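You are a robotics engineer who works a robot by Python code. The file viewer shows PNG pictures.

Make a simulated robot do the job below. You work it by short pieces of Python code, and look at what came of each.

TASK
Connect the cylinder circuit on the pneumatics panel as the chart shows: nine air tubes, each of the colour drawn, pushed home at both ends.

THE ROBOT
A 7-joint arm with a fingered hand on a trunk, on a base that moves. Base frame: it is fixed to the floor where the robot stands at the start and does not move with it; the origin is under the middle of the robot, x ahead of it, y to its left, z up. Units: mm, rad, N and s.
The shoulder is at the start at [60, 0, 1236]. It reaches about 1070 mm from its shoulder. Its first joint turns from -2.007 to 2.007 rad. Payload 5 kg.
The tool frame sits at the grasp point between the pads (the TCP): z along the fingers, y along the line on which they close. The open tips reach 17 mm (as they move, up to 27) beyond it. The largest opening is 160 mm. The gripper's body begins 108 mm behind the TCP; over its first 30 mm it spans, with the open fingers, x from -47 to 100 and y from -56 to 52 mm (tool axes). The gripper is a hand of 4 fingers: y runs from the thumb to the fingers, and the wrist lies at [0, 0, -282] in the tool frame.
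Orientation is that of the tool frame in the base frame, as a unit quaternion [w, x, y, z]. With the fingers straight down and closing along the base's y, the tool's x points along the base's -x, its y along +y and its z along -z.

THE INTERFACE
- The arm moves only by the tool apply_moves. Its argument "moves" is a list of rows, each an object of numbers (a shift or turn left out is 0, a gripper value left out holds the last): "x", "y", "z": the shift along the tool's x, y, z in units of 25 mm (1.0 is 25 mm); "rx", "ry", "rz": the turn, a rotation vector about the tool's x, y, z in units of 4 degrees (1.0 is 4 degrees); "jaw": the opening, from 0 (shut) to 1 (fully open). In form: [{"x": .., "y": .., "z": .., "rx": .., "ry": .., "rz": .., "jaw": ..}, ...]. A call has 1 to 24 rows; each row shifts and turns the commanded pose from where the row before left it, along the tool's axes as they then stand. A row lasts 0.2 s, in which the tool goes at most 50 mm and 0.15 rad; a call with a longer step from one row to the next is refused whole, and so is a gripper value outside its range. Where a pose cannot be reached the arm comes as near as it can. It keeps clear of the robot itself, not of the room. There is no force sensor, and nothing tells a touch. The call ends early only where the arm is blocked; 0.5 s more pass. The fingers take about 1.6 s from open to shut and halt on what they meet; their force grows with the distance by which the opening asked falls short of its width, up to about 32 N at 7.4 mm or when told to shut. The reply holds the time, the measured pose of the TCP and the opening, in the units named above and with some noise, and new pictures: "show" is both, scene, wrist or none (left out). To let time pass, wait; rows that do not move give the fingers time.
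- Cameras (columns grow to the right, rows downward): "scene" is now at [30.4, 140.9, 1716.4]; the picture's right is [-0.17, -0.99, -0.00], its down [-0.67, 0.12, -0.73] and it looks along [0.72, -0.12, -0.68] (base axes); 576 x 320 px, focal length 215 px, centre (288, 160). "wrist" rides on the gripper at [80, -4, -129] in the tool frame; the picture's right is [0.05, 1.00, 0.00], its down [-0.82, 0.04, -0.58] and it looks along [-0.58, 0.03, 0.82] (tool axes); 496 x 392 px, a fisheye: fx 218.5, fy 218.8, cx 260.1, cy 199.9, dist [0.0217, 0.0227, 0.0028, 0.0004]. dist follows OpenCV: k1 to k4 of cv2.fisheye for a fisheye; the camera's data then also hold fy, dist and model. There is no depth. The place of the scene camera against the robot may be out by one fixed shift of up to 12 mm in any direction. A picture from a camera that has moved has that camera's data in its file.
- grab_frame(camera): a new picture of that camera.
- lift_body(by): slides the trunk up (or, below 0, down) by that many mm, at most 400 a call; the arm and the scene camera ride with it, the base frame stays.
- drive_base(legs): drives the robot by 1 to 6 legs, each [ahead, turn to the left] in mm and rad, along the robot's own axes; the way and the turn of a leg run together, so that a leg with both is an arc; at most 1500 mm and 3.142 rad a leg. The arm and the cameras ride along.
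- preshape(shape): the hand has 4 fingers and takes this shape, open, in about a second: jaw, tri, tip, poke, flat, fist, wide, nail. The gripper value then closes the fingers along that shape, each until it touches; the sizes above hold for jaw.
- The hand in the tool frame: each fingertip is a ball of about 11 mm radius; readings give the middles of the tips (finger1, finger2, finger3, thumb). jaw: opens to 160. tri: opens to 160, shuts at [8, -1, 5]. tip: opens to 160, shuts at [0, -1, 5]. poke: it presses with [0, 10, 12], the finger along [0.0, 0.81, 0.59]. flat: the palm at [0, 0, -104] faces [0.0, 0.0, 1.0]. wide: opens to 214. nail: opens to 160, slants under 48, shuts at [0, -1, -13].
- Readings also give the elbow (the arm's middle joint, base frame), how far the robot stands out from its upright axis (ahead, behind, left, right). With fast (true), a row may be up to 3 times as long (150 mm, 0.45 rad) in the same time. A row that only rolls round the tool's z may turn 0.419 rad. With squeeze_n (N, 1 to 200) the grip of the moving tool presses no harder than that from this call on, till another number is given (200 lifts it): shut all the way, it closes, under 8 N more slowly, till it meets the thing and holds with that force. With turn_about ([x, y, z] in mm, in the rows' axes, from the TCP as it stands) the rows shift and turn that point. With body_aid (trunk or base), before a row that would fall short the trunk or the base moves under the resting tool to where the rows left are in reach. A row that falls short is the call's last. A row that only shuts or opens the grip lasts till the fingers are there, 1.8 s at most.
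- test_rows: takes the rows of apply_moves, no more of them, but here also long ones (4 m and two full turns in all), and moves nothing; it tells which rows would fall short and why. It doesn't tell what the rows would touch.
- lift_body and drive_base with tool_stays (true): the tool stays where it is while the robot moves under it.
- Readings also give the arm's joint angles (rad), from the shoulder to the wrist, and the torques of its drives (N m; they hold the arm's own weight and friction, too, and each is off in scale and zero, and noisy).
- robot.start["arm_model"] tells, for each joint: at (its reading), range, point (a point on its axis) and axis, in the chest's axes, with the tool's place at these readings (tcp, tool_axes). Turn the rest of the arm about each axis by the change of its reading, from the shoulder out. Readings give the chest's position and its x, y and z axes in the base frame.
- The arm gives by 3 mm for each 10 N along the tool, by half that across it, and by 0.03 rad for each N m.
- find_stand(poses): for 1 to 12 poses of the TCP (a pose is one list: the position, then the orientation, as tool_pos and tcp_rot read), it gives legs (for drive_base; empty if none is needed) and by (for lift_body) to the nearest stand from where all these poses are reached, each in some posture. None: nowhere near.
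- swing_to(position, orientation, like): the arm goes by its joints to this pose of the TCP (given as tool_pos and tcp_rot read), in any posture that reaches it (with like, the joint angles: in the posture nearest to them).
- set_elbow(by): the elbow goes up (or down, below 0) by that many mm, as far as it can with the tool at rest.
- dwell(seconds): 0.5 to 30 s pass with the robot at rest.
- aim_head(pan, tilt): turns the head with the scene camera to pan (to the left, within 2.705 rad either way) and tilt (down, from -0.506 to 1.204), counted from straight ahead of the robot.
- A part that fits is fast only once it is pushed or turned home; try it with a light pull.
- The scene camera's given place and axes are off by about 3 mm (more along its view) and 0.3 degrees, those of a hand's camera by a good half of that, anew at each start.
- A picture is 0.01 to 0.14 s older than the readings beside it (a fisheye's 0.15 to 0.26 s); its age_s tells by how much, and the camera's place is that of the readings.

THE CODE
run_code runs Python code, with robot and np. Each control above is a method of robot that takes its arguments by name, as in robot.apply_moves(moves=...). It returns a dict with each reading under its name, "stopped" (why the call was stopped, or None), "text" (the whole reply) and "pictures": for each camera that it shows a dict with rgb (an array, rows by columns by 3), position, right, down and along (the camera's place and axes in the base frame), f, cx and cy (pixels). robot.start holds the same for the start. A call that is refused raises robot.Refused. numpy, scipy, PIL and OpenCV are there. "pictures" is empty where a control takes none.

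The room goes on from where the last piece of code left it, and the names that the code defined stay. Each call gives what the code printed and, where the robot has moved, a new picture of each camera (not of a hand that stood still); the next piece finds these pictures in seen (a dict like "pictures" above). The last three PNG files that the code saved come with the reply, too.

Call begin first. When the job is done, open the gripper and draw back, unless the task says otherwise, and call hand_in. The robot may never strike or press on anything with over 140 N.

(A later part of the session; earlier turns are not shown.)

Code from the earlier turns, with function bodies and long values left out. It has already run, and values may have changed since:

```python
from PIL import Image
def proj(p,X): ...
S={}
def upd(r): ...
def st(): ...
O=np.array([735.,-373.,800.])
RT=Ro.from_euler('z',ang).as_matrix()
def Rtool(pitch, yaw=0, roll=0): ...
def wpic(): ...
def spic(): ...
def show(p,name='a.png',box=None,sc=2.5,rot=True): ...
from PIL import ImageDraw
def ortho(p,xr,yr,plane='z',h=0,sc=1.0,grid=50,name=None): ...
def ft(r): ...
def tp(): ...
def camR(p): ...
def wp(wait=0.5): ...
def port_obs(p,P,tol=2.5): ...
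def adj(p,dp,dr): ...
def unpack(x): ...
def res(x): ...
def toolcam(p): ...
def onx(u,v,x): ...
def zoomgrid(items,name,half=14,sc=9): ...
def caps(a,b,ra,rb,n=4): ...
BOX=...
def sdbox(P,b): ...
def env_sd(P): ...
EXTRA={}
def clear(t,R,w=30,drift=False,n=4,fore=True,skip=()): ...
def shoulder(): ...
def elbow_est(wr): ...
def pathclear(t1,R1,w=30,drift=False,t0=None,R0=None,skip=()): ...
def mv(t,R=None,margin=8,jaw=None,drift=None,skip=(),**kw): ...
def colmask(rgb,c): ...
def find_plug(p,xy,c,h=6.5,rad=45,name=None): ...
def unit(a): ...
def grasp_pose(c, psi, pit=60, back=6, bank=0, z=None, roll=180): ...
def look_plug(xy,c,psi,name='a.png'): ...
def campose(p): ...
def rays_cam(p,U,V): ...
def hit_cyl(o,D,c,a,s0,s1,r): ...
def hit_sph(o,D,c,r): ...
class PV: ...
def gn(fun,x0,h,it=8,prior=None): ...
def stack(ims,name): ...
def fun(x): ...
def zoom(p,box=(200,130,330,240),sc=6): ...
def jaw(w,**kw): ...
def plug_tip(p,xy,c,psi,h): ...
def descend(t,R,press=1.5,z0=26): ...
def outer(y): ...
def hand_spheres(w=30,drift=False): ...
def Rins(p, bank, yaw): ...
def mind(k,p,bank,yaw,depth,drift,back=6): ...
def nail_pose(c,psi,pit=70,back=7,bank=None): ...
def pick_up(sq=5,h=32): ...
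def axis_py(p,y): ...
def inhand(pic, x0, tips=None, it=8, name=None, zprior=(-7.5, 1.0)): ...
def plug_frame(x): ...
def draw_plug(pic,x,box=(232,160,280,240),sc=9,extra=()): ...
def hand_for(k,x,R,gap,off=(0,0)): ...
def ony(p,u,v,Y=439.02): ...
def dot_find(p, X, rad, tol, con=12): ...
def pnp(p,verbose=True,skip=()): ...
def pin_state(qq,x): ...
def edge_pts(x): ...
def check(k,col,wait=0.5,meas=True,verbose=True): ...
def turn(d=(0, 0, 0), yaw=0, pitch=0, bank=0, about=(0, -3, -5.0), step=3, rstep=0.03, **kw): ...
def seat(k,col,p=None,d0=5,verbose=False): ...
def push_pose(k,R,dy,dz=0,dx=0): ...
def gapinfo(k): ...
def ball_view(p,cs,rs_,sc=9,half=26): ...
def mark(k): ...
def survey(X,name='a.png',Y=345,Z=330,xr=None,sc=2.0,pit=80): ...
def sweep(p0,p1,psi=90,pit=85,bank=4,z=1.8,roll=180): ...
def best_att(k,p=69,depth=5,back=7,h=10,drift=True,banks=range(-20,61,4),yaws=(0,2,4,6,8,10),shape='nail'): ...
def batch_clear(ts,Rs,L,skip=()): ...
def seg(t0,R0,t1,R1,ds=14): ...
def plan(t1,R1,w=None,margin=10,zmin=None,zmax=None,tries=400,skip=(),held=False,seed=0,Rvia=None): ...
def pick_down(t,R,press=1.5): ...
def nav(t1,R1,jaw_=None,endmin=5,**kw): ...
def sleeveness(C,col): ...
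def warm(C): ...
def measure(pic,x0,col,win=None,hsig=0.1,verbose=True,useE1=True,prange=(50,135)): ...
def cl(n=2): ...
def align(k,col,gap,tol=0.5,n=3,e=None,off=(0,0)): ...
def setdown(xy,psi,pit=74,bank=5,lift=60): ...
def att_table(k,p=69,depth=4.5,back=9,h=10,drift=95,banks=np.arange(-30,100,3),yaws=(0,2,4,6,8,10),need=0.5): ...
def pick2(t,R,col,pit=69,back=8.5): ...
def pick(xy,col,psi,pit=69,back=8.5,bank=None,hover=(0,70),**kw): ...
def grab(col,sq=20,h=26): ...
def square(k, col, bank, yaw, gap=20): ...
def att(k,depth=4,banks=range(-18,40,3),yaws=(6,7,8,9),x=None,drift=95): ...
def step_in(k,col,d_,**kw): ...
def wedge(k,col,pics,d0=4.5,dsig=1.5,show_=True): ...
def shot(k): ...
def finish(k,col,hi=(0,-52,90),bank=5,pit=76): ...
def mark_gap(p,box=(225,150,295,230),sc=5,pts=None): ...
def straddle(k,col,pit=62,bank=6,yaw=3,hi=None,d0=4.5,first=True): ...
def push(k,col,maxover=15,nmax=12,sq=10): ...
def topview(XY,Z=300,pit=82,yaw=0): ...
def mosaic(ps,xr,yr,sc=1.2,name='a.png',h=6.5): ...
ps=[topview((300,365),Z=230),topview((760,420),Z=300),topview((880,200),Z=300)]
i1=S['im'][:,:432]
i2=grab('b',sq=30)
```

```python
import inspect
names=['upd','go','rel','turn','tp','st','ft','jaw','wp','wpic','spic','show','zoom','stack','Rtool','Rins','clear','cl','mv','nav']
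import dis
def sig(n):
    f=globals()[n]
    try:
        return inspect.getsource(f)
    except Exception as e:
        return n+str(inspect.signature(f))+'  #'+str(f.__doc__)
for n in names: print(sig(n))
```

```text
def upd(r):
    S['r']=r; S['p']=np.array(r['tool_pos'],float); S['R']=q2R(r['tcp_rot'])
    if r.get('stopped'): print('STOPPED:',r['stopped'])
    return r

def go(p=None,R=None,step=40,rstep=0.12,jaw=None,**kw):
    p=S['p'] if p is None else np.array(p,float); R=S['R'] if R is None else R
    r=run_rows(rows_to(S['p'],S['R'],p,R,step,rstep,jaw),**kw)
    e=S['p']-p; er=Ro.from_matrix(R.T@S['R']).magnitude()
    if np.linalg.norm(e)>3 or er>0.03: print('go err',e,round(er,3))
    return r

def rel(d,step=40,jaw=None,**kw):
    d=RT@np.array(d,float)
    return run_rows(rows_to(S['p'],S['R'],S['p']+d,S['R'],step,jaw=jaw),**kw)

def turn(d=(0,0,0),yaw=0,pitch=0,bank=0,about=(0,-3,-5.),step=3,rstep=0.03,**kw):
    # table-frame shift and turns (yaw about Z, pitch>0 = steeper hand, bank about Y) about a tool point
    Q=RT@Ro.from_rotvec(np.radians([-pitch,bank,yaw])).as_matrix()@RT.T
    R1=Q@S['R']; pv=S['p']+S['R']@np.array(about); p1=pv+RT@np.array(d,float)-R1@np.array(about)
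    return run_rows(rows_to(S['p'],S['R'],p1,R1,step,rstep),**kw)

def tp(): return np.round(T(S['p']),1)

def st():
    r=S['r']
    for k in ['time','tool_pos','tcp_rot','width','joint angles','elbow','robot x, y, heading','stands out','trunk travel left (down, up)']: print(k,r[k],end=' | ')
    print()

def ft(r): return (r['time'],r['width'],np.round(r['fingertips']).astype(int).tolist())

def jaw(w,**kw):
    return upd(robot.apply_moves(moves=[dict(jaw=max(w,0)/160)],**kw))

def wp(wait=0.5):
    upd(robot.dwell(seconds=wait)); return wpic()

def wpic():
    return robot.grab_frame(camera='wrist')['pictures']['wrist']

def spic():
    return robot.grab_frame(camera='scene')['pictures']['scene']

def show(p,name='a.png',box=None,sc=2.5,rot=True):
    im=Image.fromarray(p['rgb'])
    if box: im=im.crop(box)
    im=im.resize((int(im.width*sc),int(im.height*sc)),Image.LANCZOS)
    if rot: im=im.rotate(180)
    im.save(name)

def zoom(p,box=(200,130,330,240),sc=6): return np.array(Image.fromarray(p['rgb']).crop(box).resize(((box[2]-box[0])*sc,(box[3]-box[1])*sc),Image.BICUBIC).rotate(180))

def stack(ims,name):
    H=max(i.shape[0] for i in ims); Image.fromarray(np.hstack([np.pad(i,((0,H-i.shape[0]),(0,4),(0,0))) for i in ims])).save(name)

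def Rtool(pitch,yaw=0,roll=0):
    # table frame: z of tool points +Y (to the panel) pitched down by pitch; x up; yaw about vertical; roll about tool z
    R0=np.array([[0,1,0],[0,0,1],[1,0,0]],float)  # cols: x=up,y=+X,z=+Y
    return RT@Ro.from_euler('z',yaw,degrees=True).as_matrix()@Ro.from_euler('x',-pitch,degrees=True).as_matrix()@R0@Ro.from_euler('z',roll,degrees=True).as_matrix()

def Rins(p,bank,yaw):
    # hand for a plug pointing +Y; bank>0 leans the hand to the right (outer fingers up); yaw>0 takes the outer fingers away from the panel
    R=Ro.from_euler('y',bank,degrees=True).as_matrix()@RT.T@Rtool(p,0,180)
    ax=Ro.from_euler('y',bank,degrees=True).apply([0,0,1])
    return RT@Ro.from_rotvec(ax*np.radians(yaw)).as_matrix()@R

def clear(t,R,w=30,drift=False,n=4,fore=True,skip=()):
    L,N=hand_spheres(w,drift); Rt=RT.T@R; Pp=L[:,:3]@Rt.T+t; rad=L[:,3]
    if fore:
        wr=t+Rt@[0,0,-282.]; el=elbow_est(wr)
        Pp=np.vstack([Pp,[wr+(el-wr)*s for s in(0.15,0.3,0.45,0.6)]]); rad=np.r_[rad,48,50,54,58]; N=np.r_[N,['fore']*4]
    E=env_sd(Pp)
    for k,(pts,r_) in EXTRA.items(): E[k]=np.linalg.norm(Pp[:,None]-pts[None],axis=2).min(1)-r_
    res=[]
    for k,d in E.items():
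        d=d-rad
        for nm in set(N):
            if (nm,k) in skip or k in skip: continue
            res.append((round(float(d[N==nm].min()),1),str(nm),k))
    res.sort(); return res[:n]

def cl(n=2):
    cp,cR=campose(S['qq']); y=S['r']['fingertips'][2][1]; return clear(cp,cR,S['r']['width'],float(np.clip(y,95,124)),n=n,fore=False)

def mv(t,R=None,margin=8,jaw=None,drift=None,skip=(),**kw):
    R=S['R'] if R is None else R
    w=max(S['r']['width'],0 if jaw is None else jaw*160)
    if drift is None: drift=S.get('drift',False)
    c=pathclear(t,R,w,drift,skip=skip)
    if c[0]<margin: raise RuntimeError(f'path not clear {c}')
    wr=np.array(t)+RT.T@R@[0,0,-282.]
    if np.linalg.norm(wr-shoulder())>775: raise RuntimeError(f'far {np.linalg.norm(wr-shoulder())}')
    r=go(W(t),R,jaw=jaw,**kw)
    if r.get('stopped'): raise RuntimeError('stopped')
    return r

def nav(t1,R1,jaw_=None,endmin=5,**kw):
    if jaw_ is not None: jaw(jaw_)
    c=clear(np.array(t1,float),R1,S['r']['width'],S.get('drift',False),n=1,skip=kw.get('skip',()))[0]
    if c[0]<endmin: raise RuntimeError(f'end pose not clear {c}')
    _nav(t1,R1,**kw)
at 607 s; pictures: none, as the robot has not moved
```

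```python
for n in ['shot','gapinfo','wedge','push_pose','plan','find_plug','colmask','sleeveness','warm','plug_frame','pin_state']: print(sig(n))
print(EXTRA.keys(), BOX)
show(spic(),'a.png',sc=2,rot=False); show(wpic(),'b.png',sc=2)
```

```text
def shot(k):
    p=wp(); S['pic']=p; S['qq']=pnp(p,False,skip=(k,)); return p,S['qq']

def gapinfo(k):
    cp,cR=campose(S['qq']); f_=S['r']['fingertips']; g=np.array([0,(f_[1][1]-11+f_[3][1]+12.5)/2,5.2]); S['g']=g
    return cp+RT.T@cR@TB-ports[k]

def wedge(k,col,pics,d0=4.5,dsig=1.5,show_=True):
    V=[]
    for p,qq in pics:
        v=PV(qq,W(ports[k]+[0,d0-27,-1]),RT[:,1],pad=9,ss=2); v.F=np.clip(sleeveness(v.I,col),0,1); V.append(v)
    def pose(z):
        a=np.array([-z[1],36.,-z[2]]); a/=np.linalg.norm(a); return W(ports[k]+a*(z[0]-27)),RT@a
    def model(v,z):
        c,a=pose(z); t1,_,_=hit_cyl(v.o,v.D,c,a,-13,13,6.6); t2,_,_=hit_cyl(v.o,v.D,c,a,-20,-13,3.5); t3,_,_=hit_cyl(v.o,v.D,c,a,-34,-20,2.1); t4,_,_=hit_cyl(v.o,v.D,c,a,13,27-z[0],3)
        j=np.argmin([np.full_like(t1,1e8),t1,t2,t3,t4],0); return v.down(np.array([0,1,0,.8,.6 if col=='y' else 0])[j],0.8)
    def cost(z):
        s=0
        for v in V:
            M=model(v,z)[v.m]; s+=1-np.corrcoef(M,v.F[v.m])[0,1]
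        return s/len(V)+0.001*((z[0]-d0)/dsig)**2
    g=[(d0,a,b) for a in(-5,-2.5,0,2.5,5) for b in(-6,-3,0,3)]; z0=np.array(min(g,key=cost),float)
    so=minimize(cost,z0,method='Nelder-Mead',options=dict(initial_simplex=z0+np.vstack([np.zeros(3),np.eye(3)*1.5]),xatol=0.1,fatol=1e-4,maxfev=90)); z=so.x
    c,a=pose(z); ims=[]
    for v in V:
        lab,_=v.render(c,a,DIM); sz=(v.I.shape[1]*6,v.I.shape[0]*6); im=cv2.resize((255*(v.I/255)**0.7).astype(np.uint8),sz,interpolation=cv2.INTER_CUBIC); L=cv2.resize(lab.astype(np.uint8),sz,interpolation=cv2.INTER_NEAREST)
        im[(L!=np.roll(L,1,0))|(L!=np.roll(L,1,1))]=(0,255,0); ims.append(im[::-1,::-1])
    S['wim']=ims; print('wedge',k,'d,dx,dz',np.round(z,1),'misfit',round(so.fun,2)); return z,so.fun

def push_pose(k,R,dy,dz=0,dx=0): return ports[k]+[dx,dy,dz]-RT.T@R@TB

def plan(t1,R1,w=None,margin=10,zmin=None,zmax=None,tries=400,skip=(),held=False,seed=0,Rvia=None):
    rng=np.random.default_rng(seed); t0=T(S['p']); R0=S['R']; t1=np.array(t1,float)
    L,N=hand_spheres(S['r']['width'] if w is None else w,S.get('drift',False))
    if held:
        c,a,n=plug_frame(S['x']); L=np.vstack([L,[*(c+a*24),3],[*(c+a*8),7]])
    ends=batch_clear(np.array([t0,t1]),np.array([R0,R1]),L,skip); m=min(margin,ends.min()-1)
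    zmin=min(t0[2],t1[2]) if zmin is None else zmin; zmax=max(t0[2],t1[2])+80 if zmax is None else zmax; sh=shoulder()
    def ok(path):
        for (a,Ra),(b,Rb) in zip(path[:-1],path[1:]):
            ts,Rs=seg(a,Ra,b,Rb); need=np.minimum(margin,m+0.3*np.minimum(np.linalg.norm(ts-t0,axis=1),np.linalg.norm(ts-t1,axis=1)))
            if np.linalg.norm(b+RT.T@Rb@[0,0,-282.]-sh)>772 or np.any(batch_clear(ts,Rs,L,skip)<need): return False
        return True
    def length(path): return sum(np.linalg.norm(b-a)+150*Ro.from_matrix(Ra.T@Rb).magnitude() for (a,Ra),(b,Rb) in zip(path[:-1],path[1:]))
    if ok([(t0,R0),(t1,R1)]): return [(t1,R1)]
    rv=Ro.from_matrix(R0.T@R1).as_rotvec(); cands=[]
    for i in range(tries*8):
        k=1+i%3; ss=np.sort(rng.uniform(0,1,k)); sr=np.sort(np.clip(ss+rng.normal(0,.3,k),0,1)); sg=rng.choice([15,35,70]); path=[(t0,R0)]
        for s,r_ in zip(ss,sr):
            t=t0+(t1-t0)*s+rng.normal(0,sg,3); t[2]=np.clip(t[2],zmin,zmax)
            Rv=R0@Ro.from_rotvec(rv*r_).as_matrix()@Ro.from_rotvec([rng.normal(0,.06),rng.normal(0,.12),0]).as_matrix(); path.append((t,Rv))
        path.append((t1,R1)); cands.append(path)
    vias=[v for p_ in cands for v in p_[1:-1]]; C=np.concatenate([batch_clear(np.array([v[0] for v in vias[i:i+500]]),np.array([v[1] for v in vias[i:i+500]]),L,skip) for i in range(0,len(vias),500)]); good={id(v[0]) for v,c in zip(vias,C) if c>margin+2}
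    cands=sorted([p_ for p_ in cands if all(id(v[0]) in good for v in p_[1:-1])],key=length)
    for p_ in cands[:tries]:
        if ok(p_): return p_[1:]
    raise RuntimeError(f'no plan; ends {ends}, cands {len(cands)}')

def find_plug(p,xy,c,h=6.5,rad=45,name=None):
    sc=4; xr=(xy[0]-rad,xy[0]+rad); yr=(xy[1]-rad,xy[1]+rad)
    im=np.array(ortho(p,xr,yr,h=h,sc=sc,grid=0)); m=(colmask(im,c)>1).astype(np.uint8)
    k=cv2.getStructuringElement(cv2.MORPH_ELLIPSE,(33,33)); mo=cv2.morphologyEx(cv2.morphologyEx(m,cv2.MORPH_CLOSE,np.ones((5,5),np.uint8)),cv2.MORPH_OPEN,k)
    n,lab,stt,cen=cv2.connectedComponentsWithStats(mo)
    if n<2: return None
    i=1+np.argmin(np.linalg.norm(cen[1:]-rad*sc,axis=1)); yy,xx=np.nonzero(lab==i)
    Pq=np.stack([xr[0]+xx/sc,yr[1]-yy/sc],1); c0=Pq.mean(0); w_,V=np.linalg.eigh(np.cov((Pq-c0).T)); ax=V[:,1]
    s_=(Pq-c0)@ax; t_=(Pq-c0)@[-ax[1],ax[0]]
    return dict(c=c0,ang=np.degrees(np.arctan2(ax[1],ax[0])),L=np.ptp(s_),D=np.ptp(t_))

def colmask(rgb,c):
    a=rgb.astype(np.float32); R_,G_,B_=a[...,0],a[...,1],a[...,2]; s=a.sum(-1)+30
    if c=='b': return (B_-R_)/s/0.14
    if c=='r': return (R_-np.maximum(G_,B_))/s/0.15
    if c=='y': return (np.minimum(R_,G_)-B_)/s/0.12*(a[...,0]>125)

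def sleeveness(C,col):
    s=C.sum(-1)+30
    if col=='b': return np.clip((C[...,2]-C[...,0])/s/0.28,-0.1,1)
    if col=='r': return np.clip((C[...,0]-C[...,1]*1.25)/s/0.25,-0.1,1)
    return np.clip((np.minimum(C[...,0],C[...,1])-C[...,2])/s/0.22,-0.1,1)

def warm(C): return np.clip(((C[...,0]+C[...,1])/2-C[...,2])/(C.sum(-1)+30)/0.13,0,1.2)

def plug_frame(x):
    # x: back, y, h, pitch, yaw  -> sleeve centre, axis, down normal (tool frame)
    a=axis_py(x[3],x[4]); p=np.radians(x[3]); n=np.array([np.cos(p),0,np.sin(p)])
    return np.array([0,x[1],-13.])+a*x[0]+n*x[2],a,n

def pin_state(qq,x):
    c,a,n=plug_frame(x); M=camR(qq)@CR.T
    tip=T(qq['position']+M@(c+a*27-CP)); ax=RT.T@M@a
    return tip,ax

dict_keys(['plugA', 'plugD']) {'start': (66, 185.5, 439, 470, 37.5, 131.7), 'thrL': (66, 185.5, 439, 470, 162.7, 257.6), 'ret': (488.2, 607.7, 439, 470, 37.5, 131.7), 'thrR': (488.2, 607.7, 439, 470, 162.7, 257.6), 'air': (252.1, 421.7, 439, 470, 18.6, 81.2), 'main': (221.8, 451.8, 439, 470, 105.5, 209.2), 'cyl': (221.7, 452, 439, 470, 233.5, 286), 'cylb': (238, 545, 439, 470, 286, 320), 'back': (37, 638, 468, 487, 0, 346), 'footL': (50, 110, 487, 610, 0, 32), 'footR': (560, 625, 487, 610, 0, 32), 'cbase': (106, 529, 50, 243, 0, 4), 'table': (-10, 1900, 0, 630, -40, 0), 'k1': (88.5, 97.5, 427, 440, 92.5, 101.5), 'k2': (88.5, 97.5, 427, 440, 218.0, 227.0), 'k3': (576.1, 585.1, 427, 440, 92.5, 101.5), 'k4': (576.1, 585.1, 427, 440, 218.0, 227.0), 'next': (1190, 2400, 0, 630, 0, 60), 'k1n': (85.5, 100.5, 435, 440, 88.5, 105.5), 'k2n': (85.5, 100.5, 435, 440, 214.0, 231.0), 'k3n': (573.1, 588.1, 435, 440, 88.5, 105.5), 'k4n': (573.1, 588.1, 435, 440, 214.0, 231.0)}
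at 607 s; pictures: a.png, b.png
```

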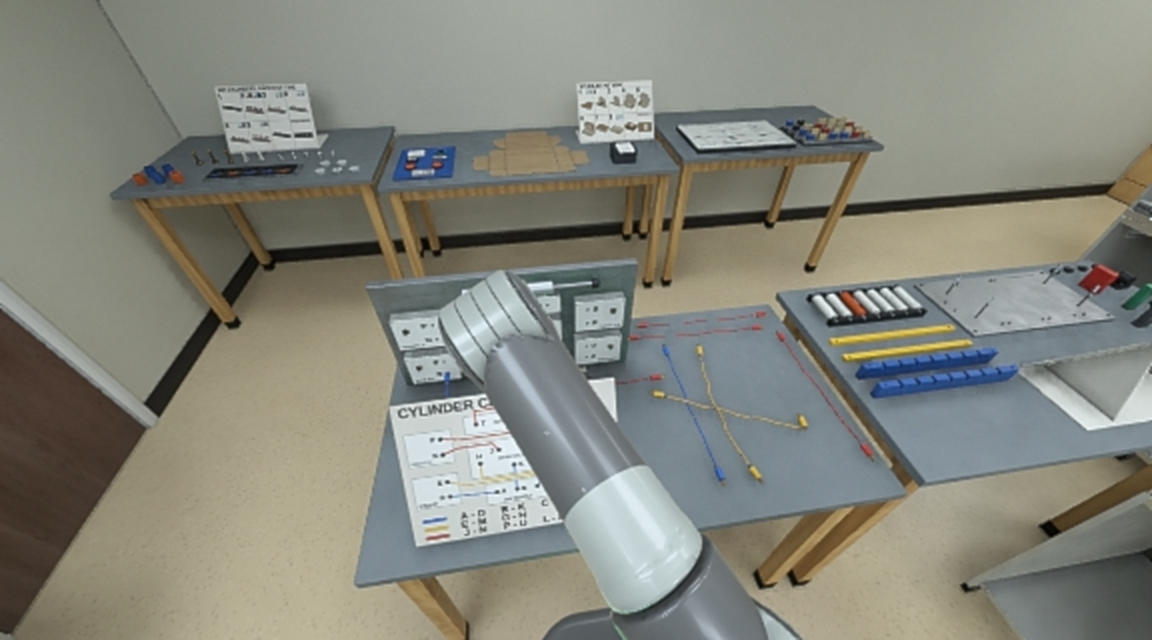

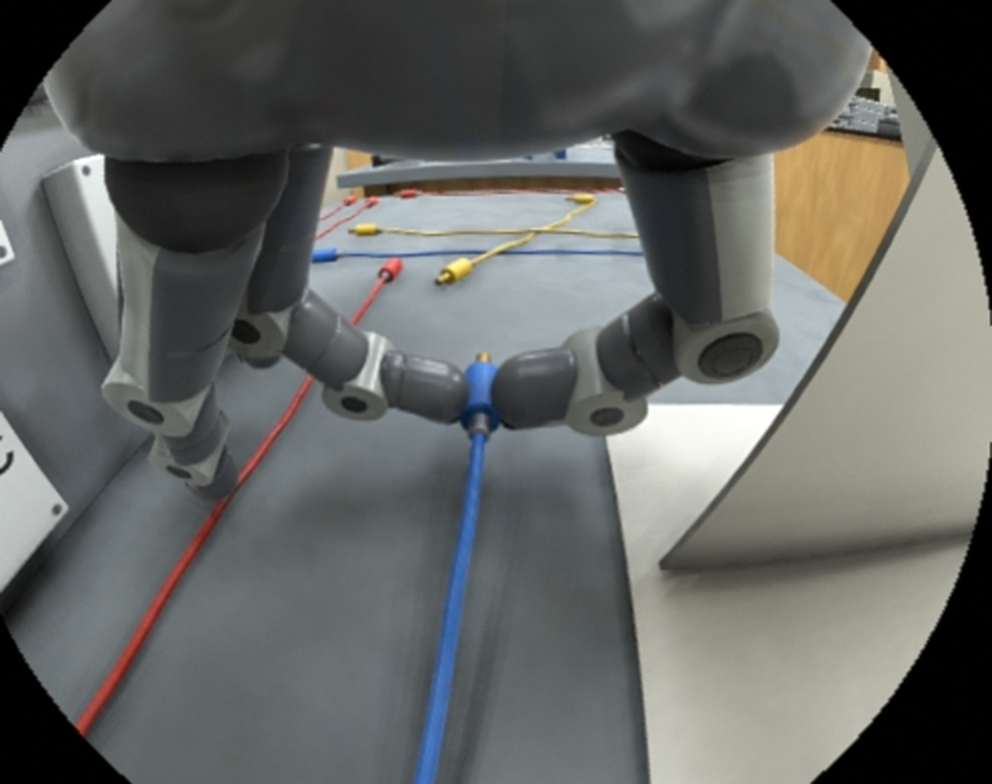

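```python
print(tp())
mv([490,292,50],step=10,skip=('table','cbase'))
mv([600,295,50],step=15)
p=wp(); show(p,'a.png',sc=2)
mv([720,295,50],step=15)
p=wp(); show(p,'b.png',sc=2); print(ft(S['r']))
x,im=measure(p,S['x'],'b')
```

```text
[487.4 292.7  26.6]
(612.9, 4.4, [[30, 94, 4], [0, 12, -11], [-31, 94, 5], [-1, -17, -15]])
plug in hand [ 8.2 -3.5 10.  70.3 -0.1] res [ 0.3 -0.9 -1.3  1.3] w 5.2 21.9
at 613 s; pictures: scene, wrist, a.png, b.png
```

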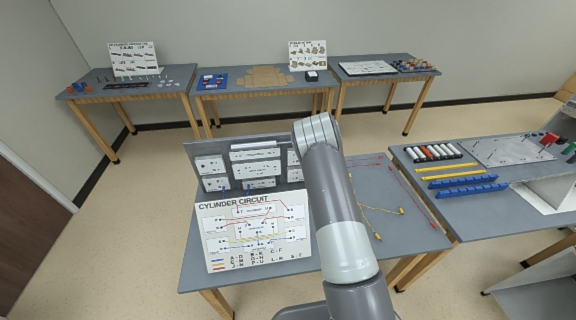

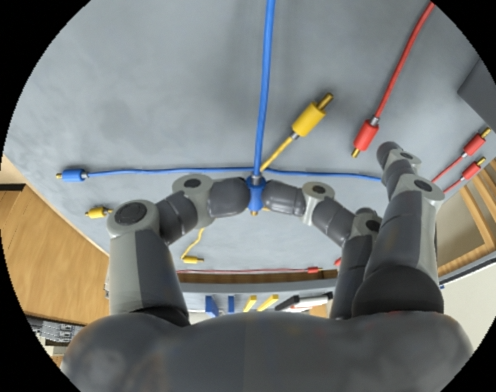

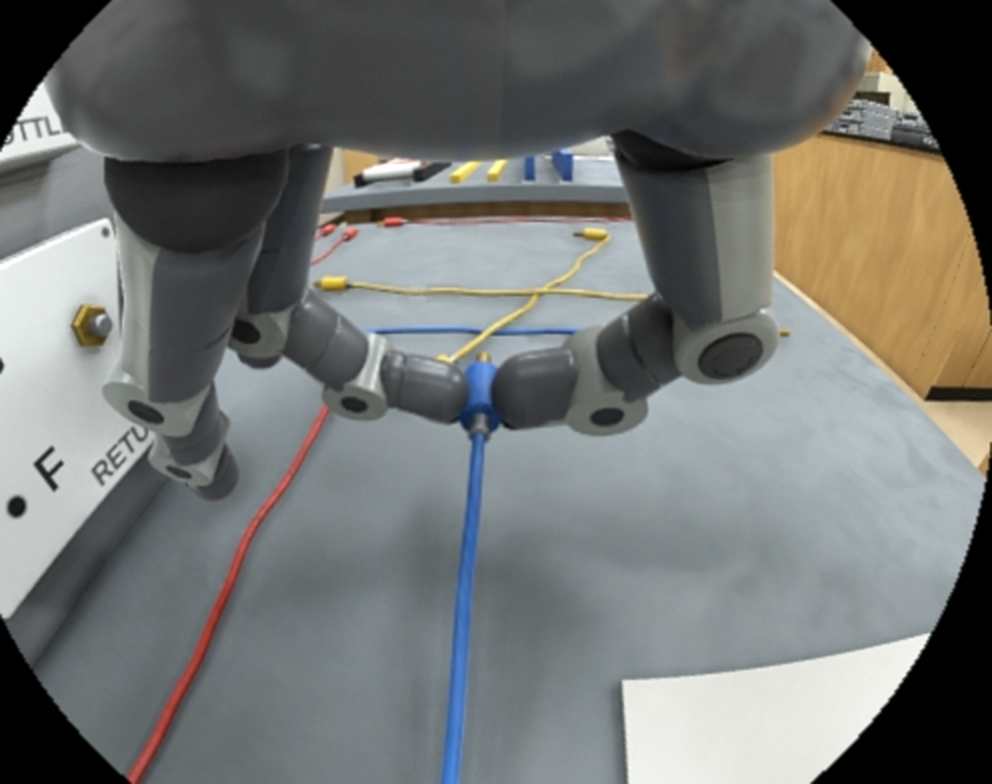

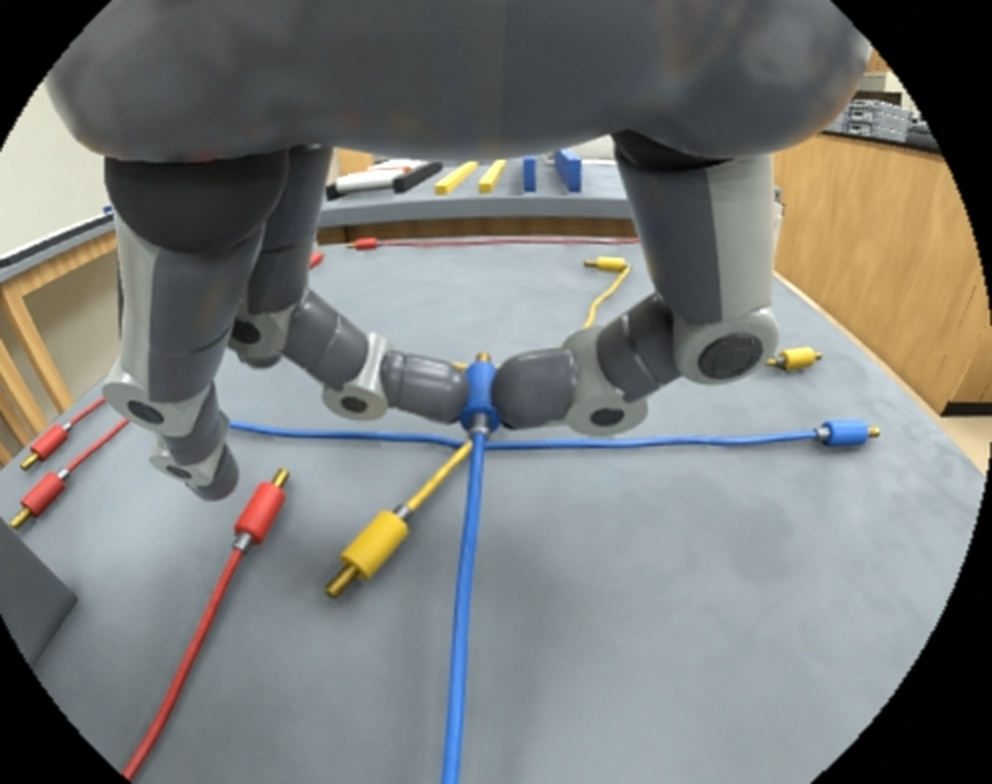

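```python
mv([730,285,250],step=25)
mv([720,270,460],step=25)
p=wp(); x,im=measure(p,S['x'],'b'); show(p,'a.png',sc=2)
R=Rtool(70,0,180)
nav([720,270,460],R,step=20,rstep=0.08)
p=wp(1.0); x,im=measure(p,S['x'],'b'); show(p,'b.png',sc=2); st()
```

```text
plug in hand [ 7.3 -3.7 10.  72.2  0.4] res [ 0.3 -0.9 -0.7  0.8] w 11.9 22.0
plug in hand [ 6.5 -2.9 10.  75.5 -0. ] res [-0.2  1.3 -0.9  0.5] w 9.9 20.2
time 623.5 | tool_pos [1366.3, 66.5, 1259.6] | tcp_rot [-0.111, 0.775, -0.607, -0.137] | width 1.8 | joint angles [0.161, 0.202, -0.29, 1.688, -0.054, 1.108, -2.414] | elbow [1310.5, -407.6, 1606.4] | robot x, y, heading [1322.7, -581.2, 1.812] | stands out [661.0, 302.0, 345.0, 345.0] | trunk travel left (down, up) [-844.0, 146.0] |
at 624 s; pictures: scene, wrist, a.png, b.png
```

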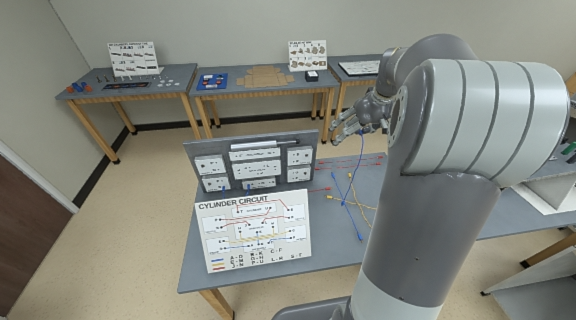

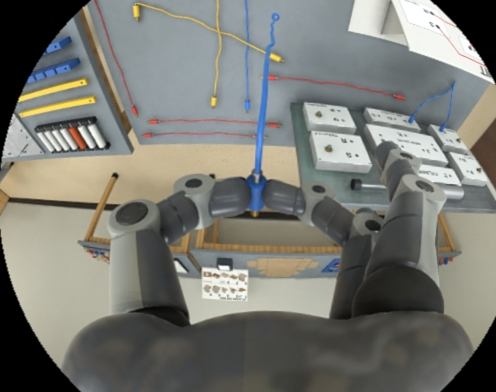

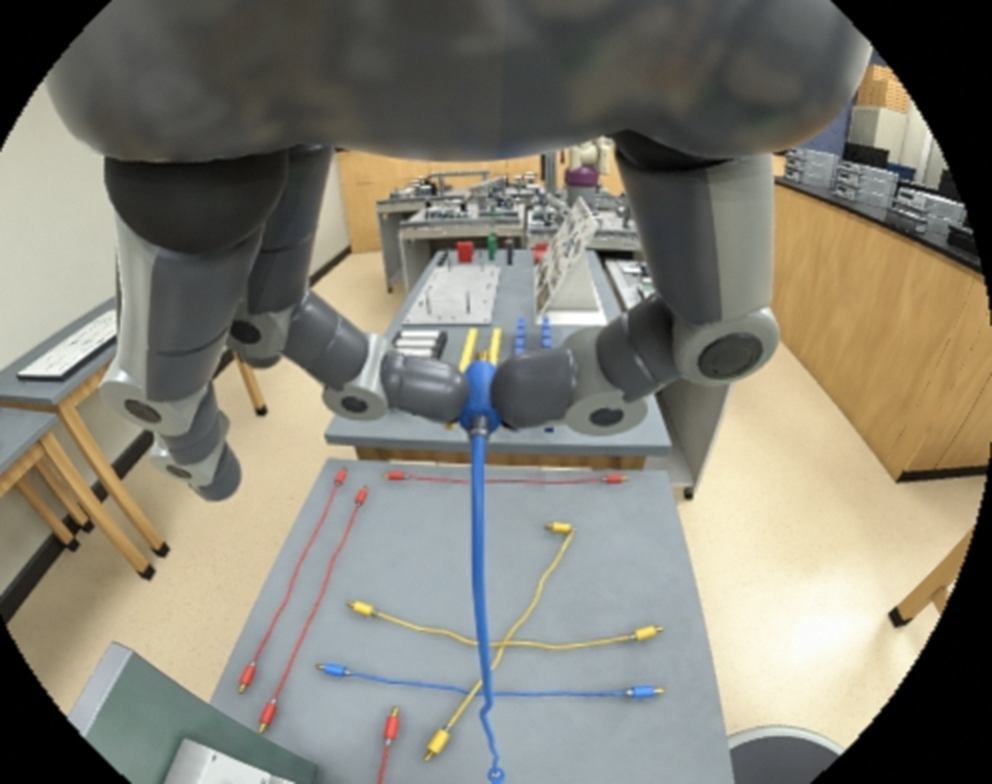

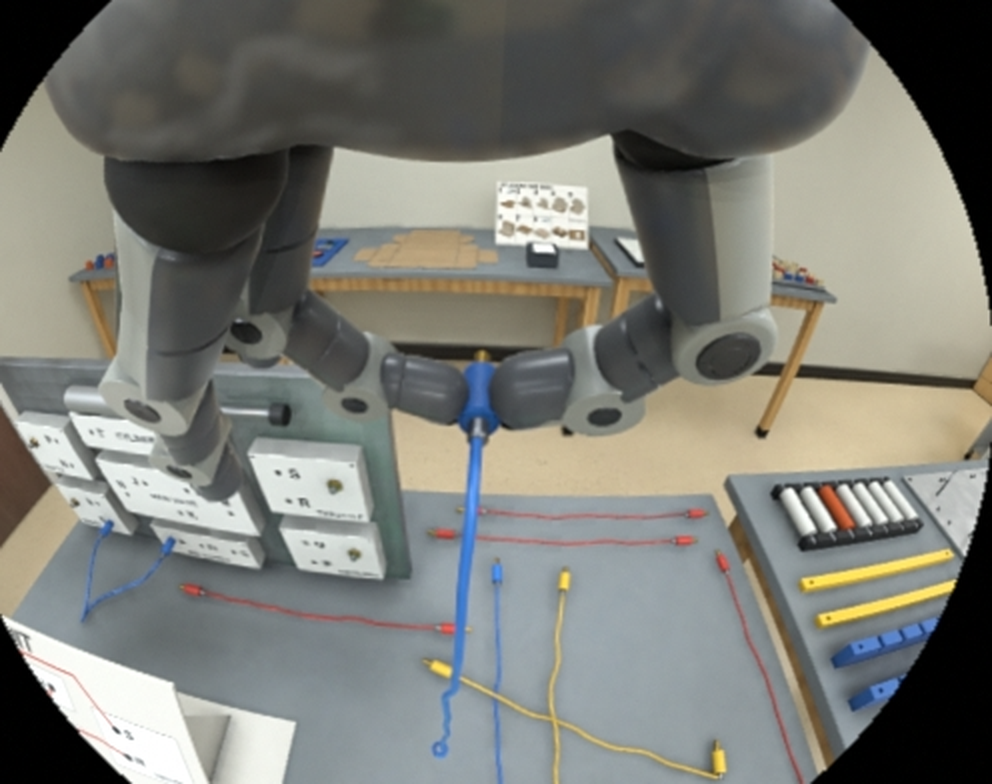

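```python
print(ft(S['r']))
i0=im
mv([715,305,440],step=15)
p=wp(); print(ft(S['r']))
mv([690,315,400],step=10)
mv([640,330,340],step=15)
p=wp(); show(p,'a.png',sc=2); print(ft(S['r']))
x,im=measure(p,S['x'],'b'); stack([i0,im],'b.png')
```

```text
(623.5, 1.8, [[30, 94, 5], [0, 12, -10], [-30, 94, 4], [0, -17, -13]])
(626.7, 1.8, [[30, 94, 4], [0, 12, -10], [-30, 94, 4], [0, -17, -13]])
(630.6, 2.1, [[30, 95, 4], [0, 12, -10], [-30, 94, 4], [0, -17, -13]])
plug in hand [ 6.5 -3.  10.  73.6 -3. ] res [ 0.1 -0.3 -1.   0.8] w 10.6 20.8
at 631 s; pictures: scene, wrist, a.png, b.png
```

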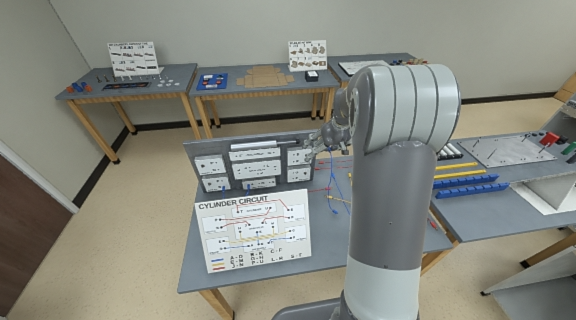

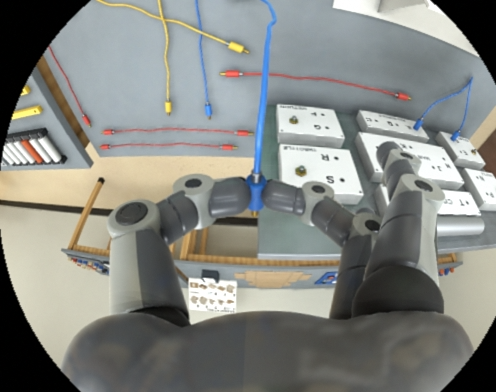

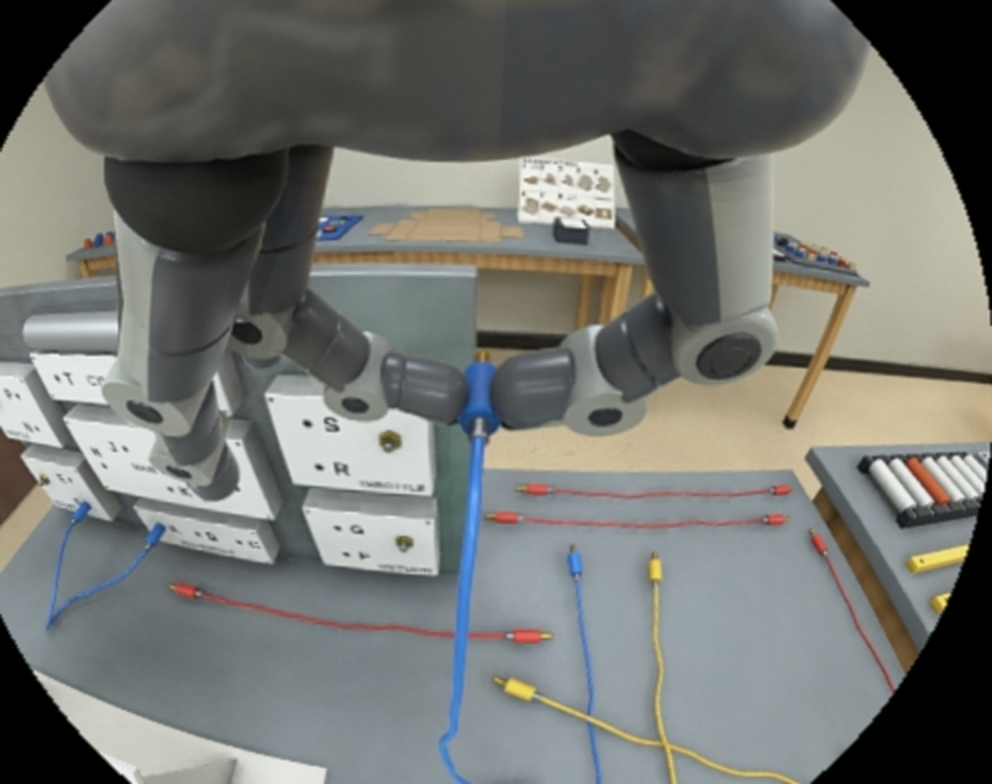

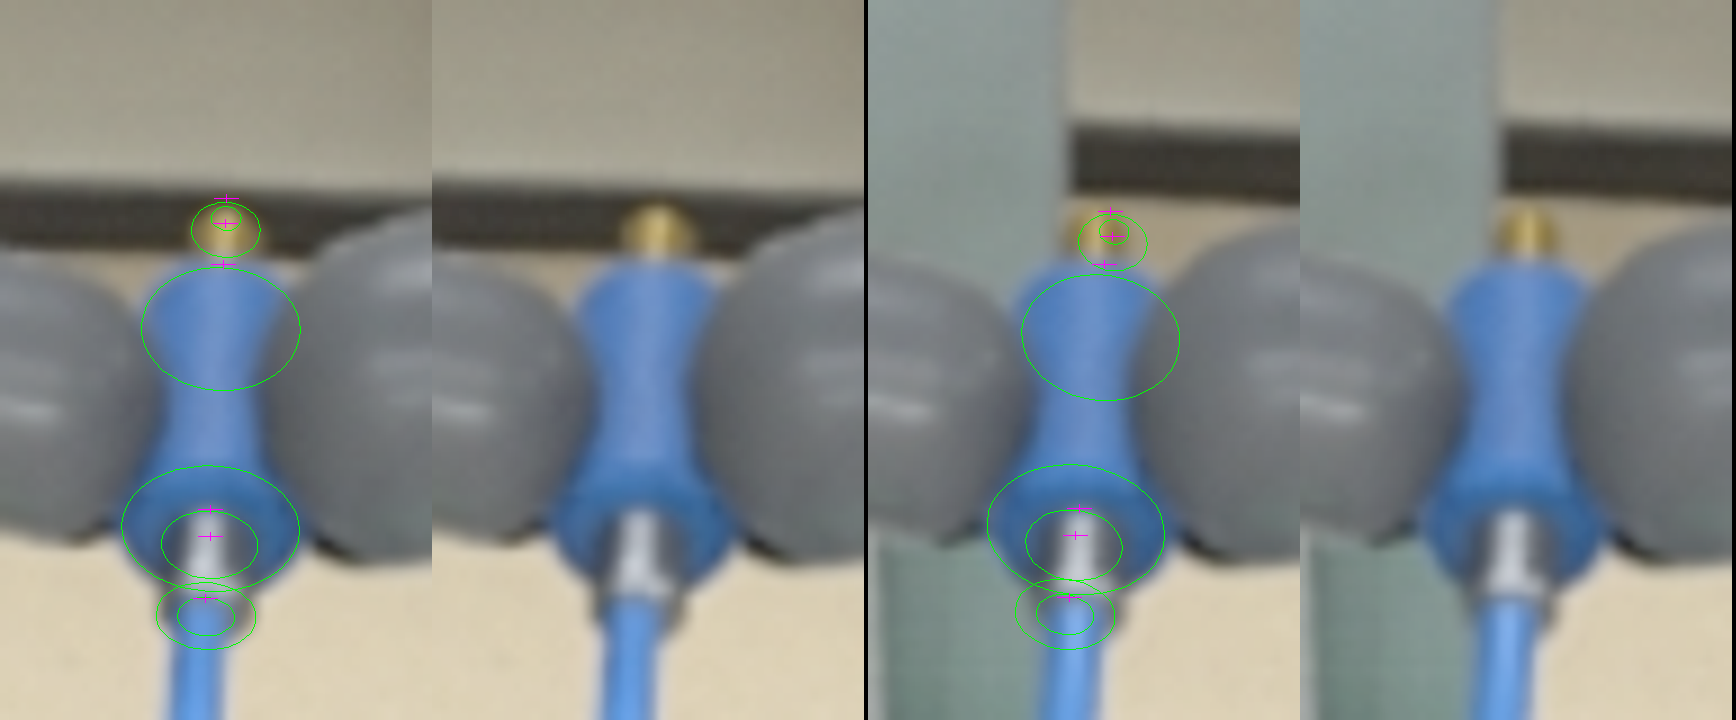

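```python
mv([560,345,250],step=15)
mv([480,355,170],step=15)
p=wp(); show(p,'a.png',sc=2); print(ft(S['r']))
S['x'],im=measure(p,S['x']*[1,1,1,1,0],'b'); stack([im],'b.png')
att('C',banks=range(0,50,3),yaws=(4,6,8,10))
```

```text
(635.6, 2.1, [[30, 95, 4], [0, 12, -10], [-30, 94, 4], [0, -17, -13]])
plug in hand [ 6.4 -3.  10.  73.7 -0.3] res [ 0.2 -0.7 -0.2  0.3] w 6.1 22.9
C yaw 4 [(21, -4.6), (18, -6.2), (24, -6.3), (27, -6.3)]
C yaw 6 [(21, -1.8), (24, -3.0), (27, -3.5), (18, -4.1)]
C yaw 8 [(21, 1.2), (24, 0.2), (27, -0.7), (18, -1.3)]
C yaw 10 [(21, 4.0), (24, 3.4), (27, 2.4), (18, 1.8)]
at 636 s; pictures: scene, wrist, a.png, b.png
```

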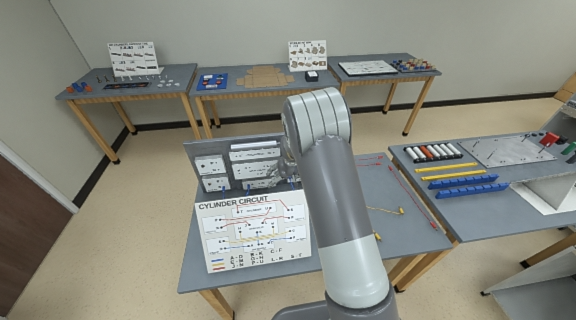

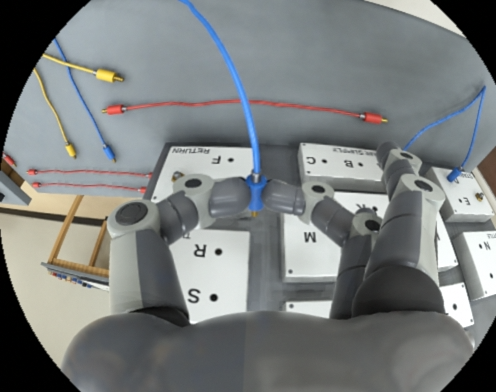

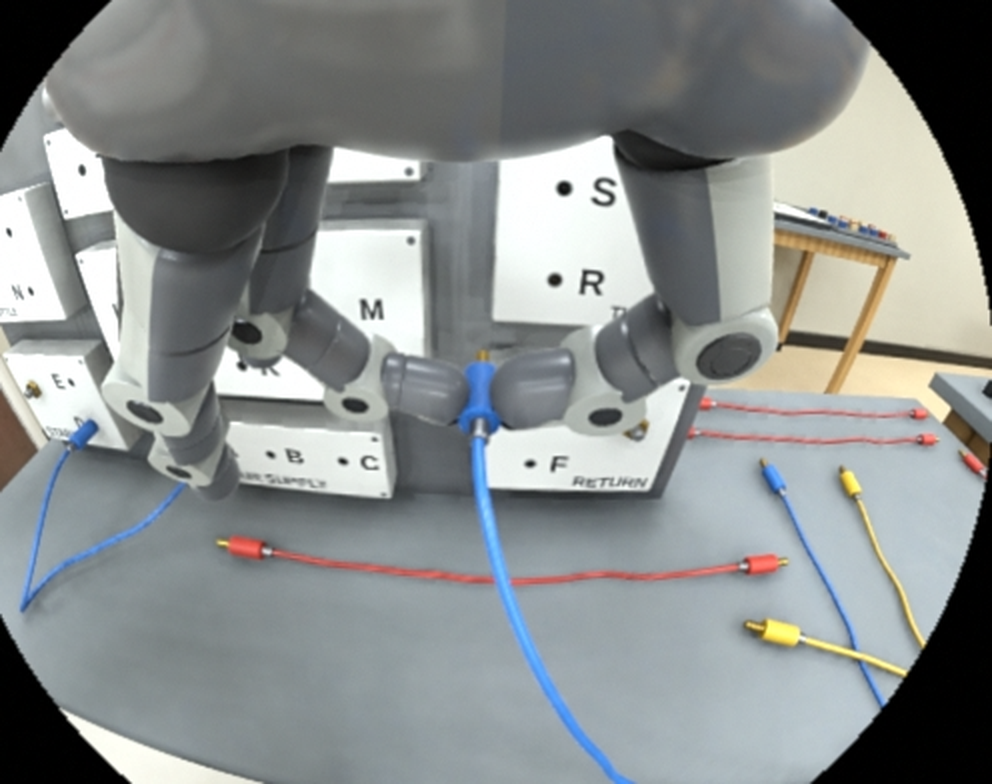

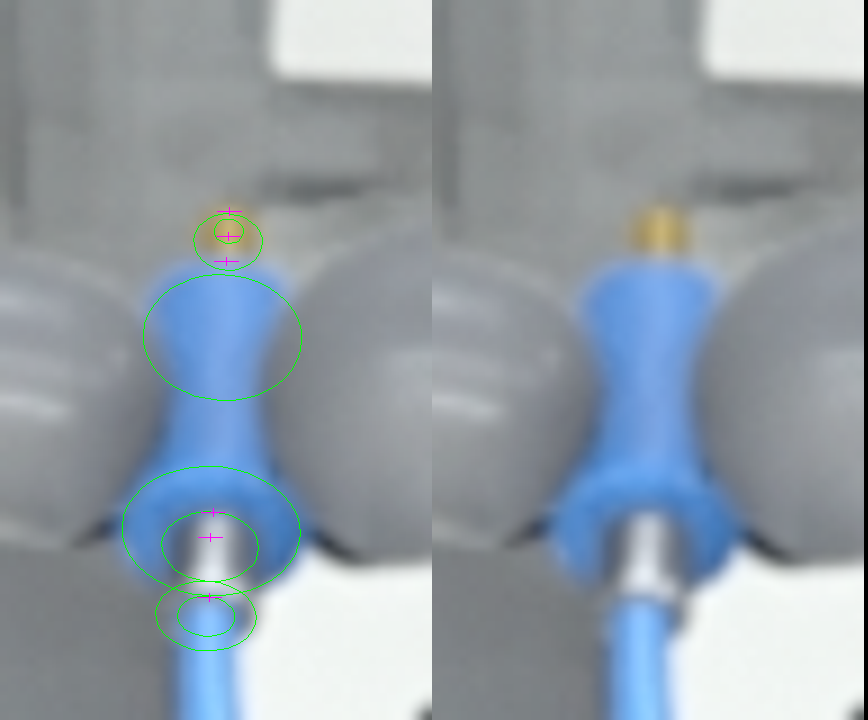

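```python
S['h']=11.
S['x'],im=measure(p,S['x']*[1,1,0,1,0]+[0,0,11,0,0],'b')
e,ax=square('C','b',21,8,gap=26); i0=S['im']
print(cl())
e,ax=align('C','b',16,e=e); stack([i0,S['im']],'b.png'); show(S['pic'],'a.png',sc=2)
```

```text
plug in hand [ 7.4 -2.9 11.  74.1 -0.4] res [ 0.2 -0.9 -0.2  0.3] w 6.1 23.0
  tip-port [  1.33 -25.35  -0.04] axis yaw,up [8.1 2.8] (2.2, [[30, 95, 4], [0, 12, -10], [-30, 95, 4], [0, -17, -13]]) [-4.81, -30.33, 4.58, -8.27, 0.73, -0.33, -0.11]
[(25.6, 'f3', 'plugA'), (28.6, 'f3', 'air')]
  tip-port [  0.03 -17.21  -0.08] axis yaw,up [7.7 2.9] (2.2, [[30, 95, 4], [0, 12, -10], [-30, 95, 4], [0, -17, -13]]) [-4.97, -30.89, 4.81, -8.42, 0.92, -0.38, -0.18]
x [ 6.5 -3.4 11.  74.   0.3] [(20.5, 'f3', 'air'), (21.7, 'f3', 'main')]
at 641 s; pictures: scene, wrist, b.png, a.png
```

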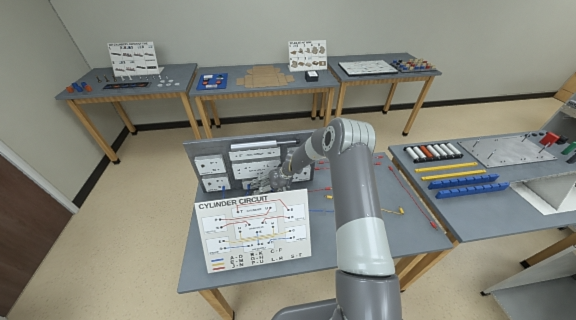

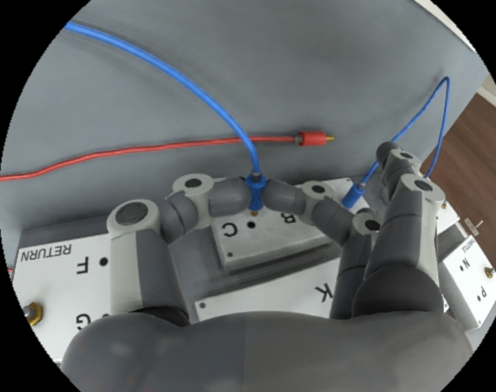

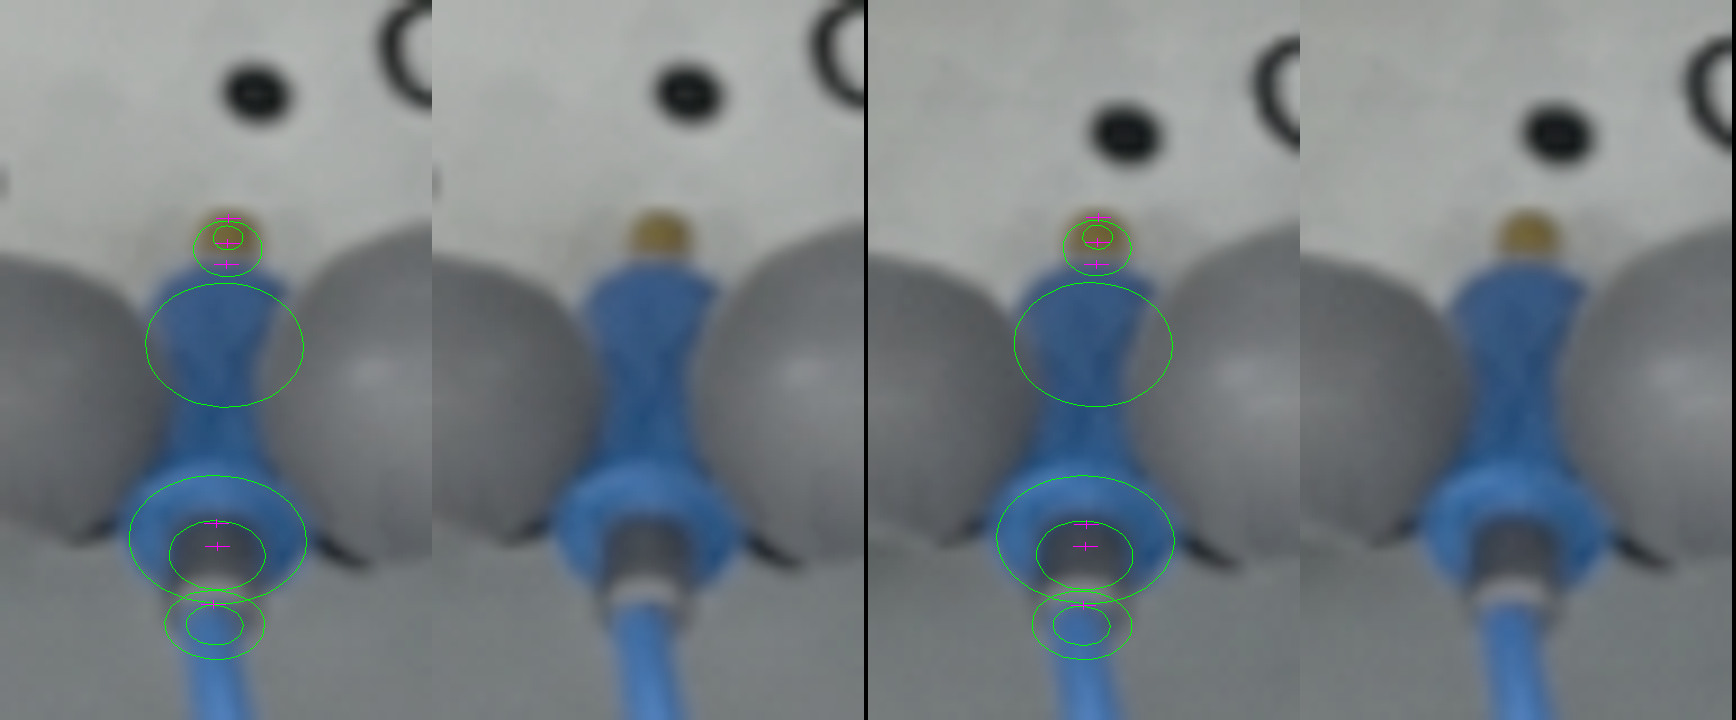

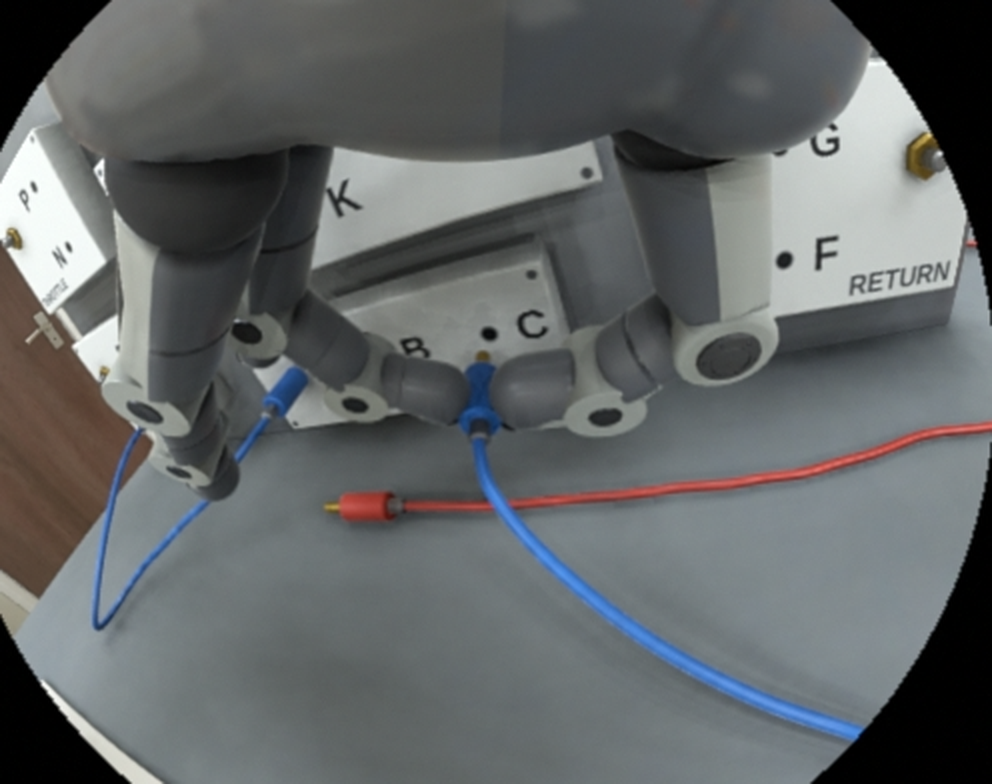

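```python
def upv():
    c,a,n=plug_frame(S['x']); return -(RT.T@S['R']@n)
u=upv(); print(u)
ims=[]
i,e=step_in('C','b',np.array([0,-5,0])+u*0.8-e); ims.append(i)
i,e=step_in('C','b',np.array([0,-1,0])+u*0.6-e); ims.append(i)
i,e=step_in('C','b',[0,3,0]-u*0.6); ims.append(i)
stack(ims,'b.png')
```

```text
[0.356 0.002 0.935]
  tip-port [ 0.2  -5.    0.66] axis yaw,up [7.8 3. ] (2.2, [[30, 95, 4], [0, 12, -10], [-30, 95, 4], [0, -17, -13]]) [-4.28, -31.48, 5.13, -9.35, 0.85, -0.27, -0.16]
    [ 6.5 -3.4 11.  76.2 -0.2] [(9.6, 'f3', 'main')]
  tip-port [ 0.58 -1.08  0.08] axis yaw,up [7.6 2.8] (2.2, [[30, 95, 4], [0, 12, -10], [-30, 95, 4], [0, -17, -13]]) [-3.77, -31.74, 3.95, -9.35, 0.86, -0.35, -0.09]
    [ 6.5 -3.7 11.  76.3  1.2] [(5.7, 'f3', 'main')]
  tip-port [-0.13  1.71 -0.43] axis yaw,up [7.6 2.9] (2.2, [[30, 95, 4], [0, 12, -10], [-30, 95, 4], [0, -17, -13]]) [-4.56, -31.24, 3.73, -10.49, 0.9, -0.8, 0.01]
    [ 6.2 -3.7 11.  77.   1.8] [(3.2, 'f3', 'main')]
at 646 s; pictures: scene, wrist, b.png
```

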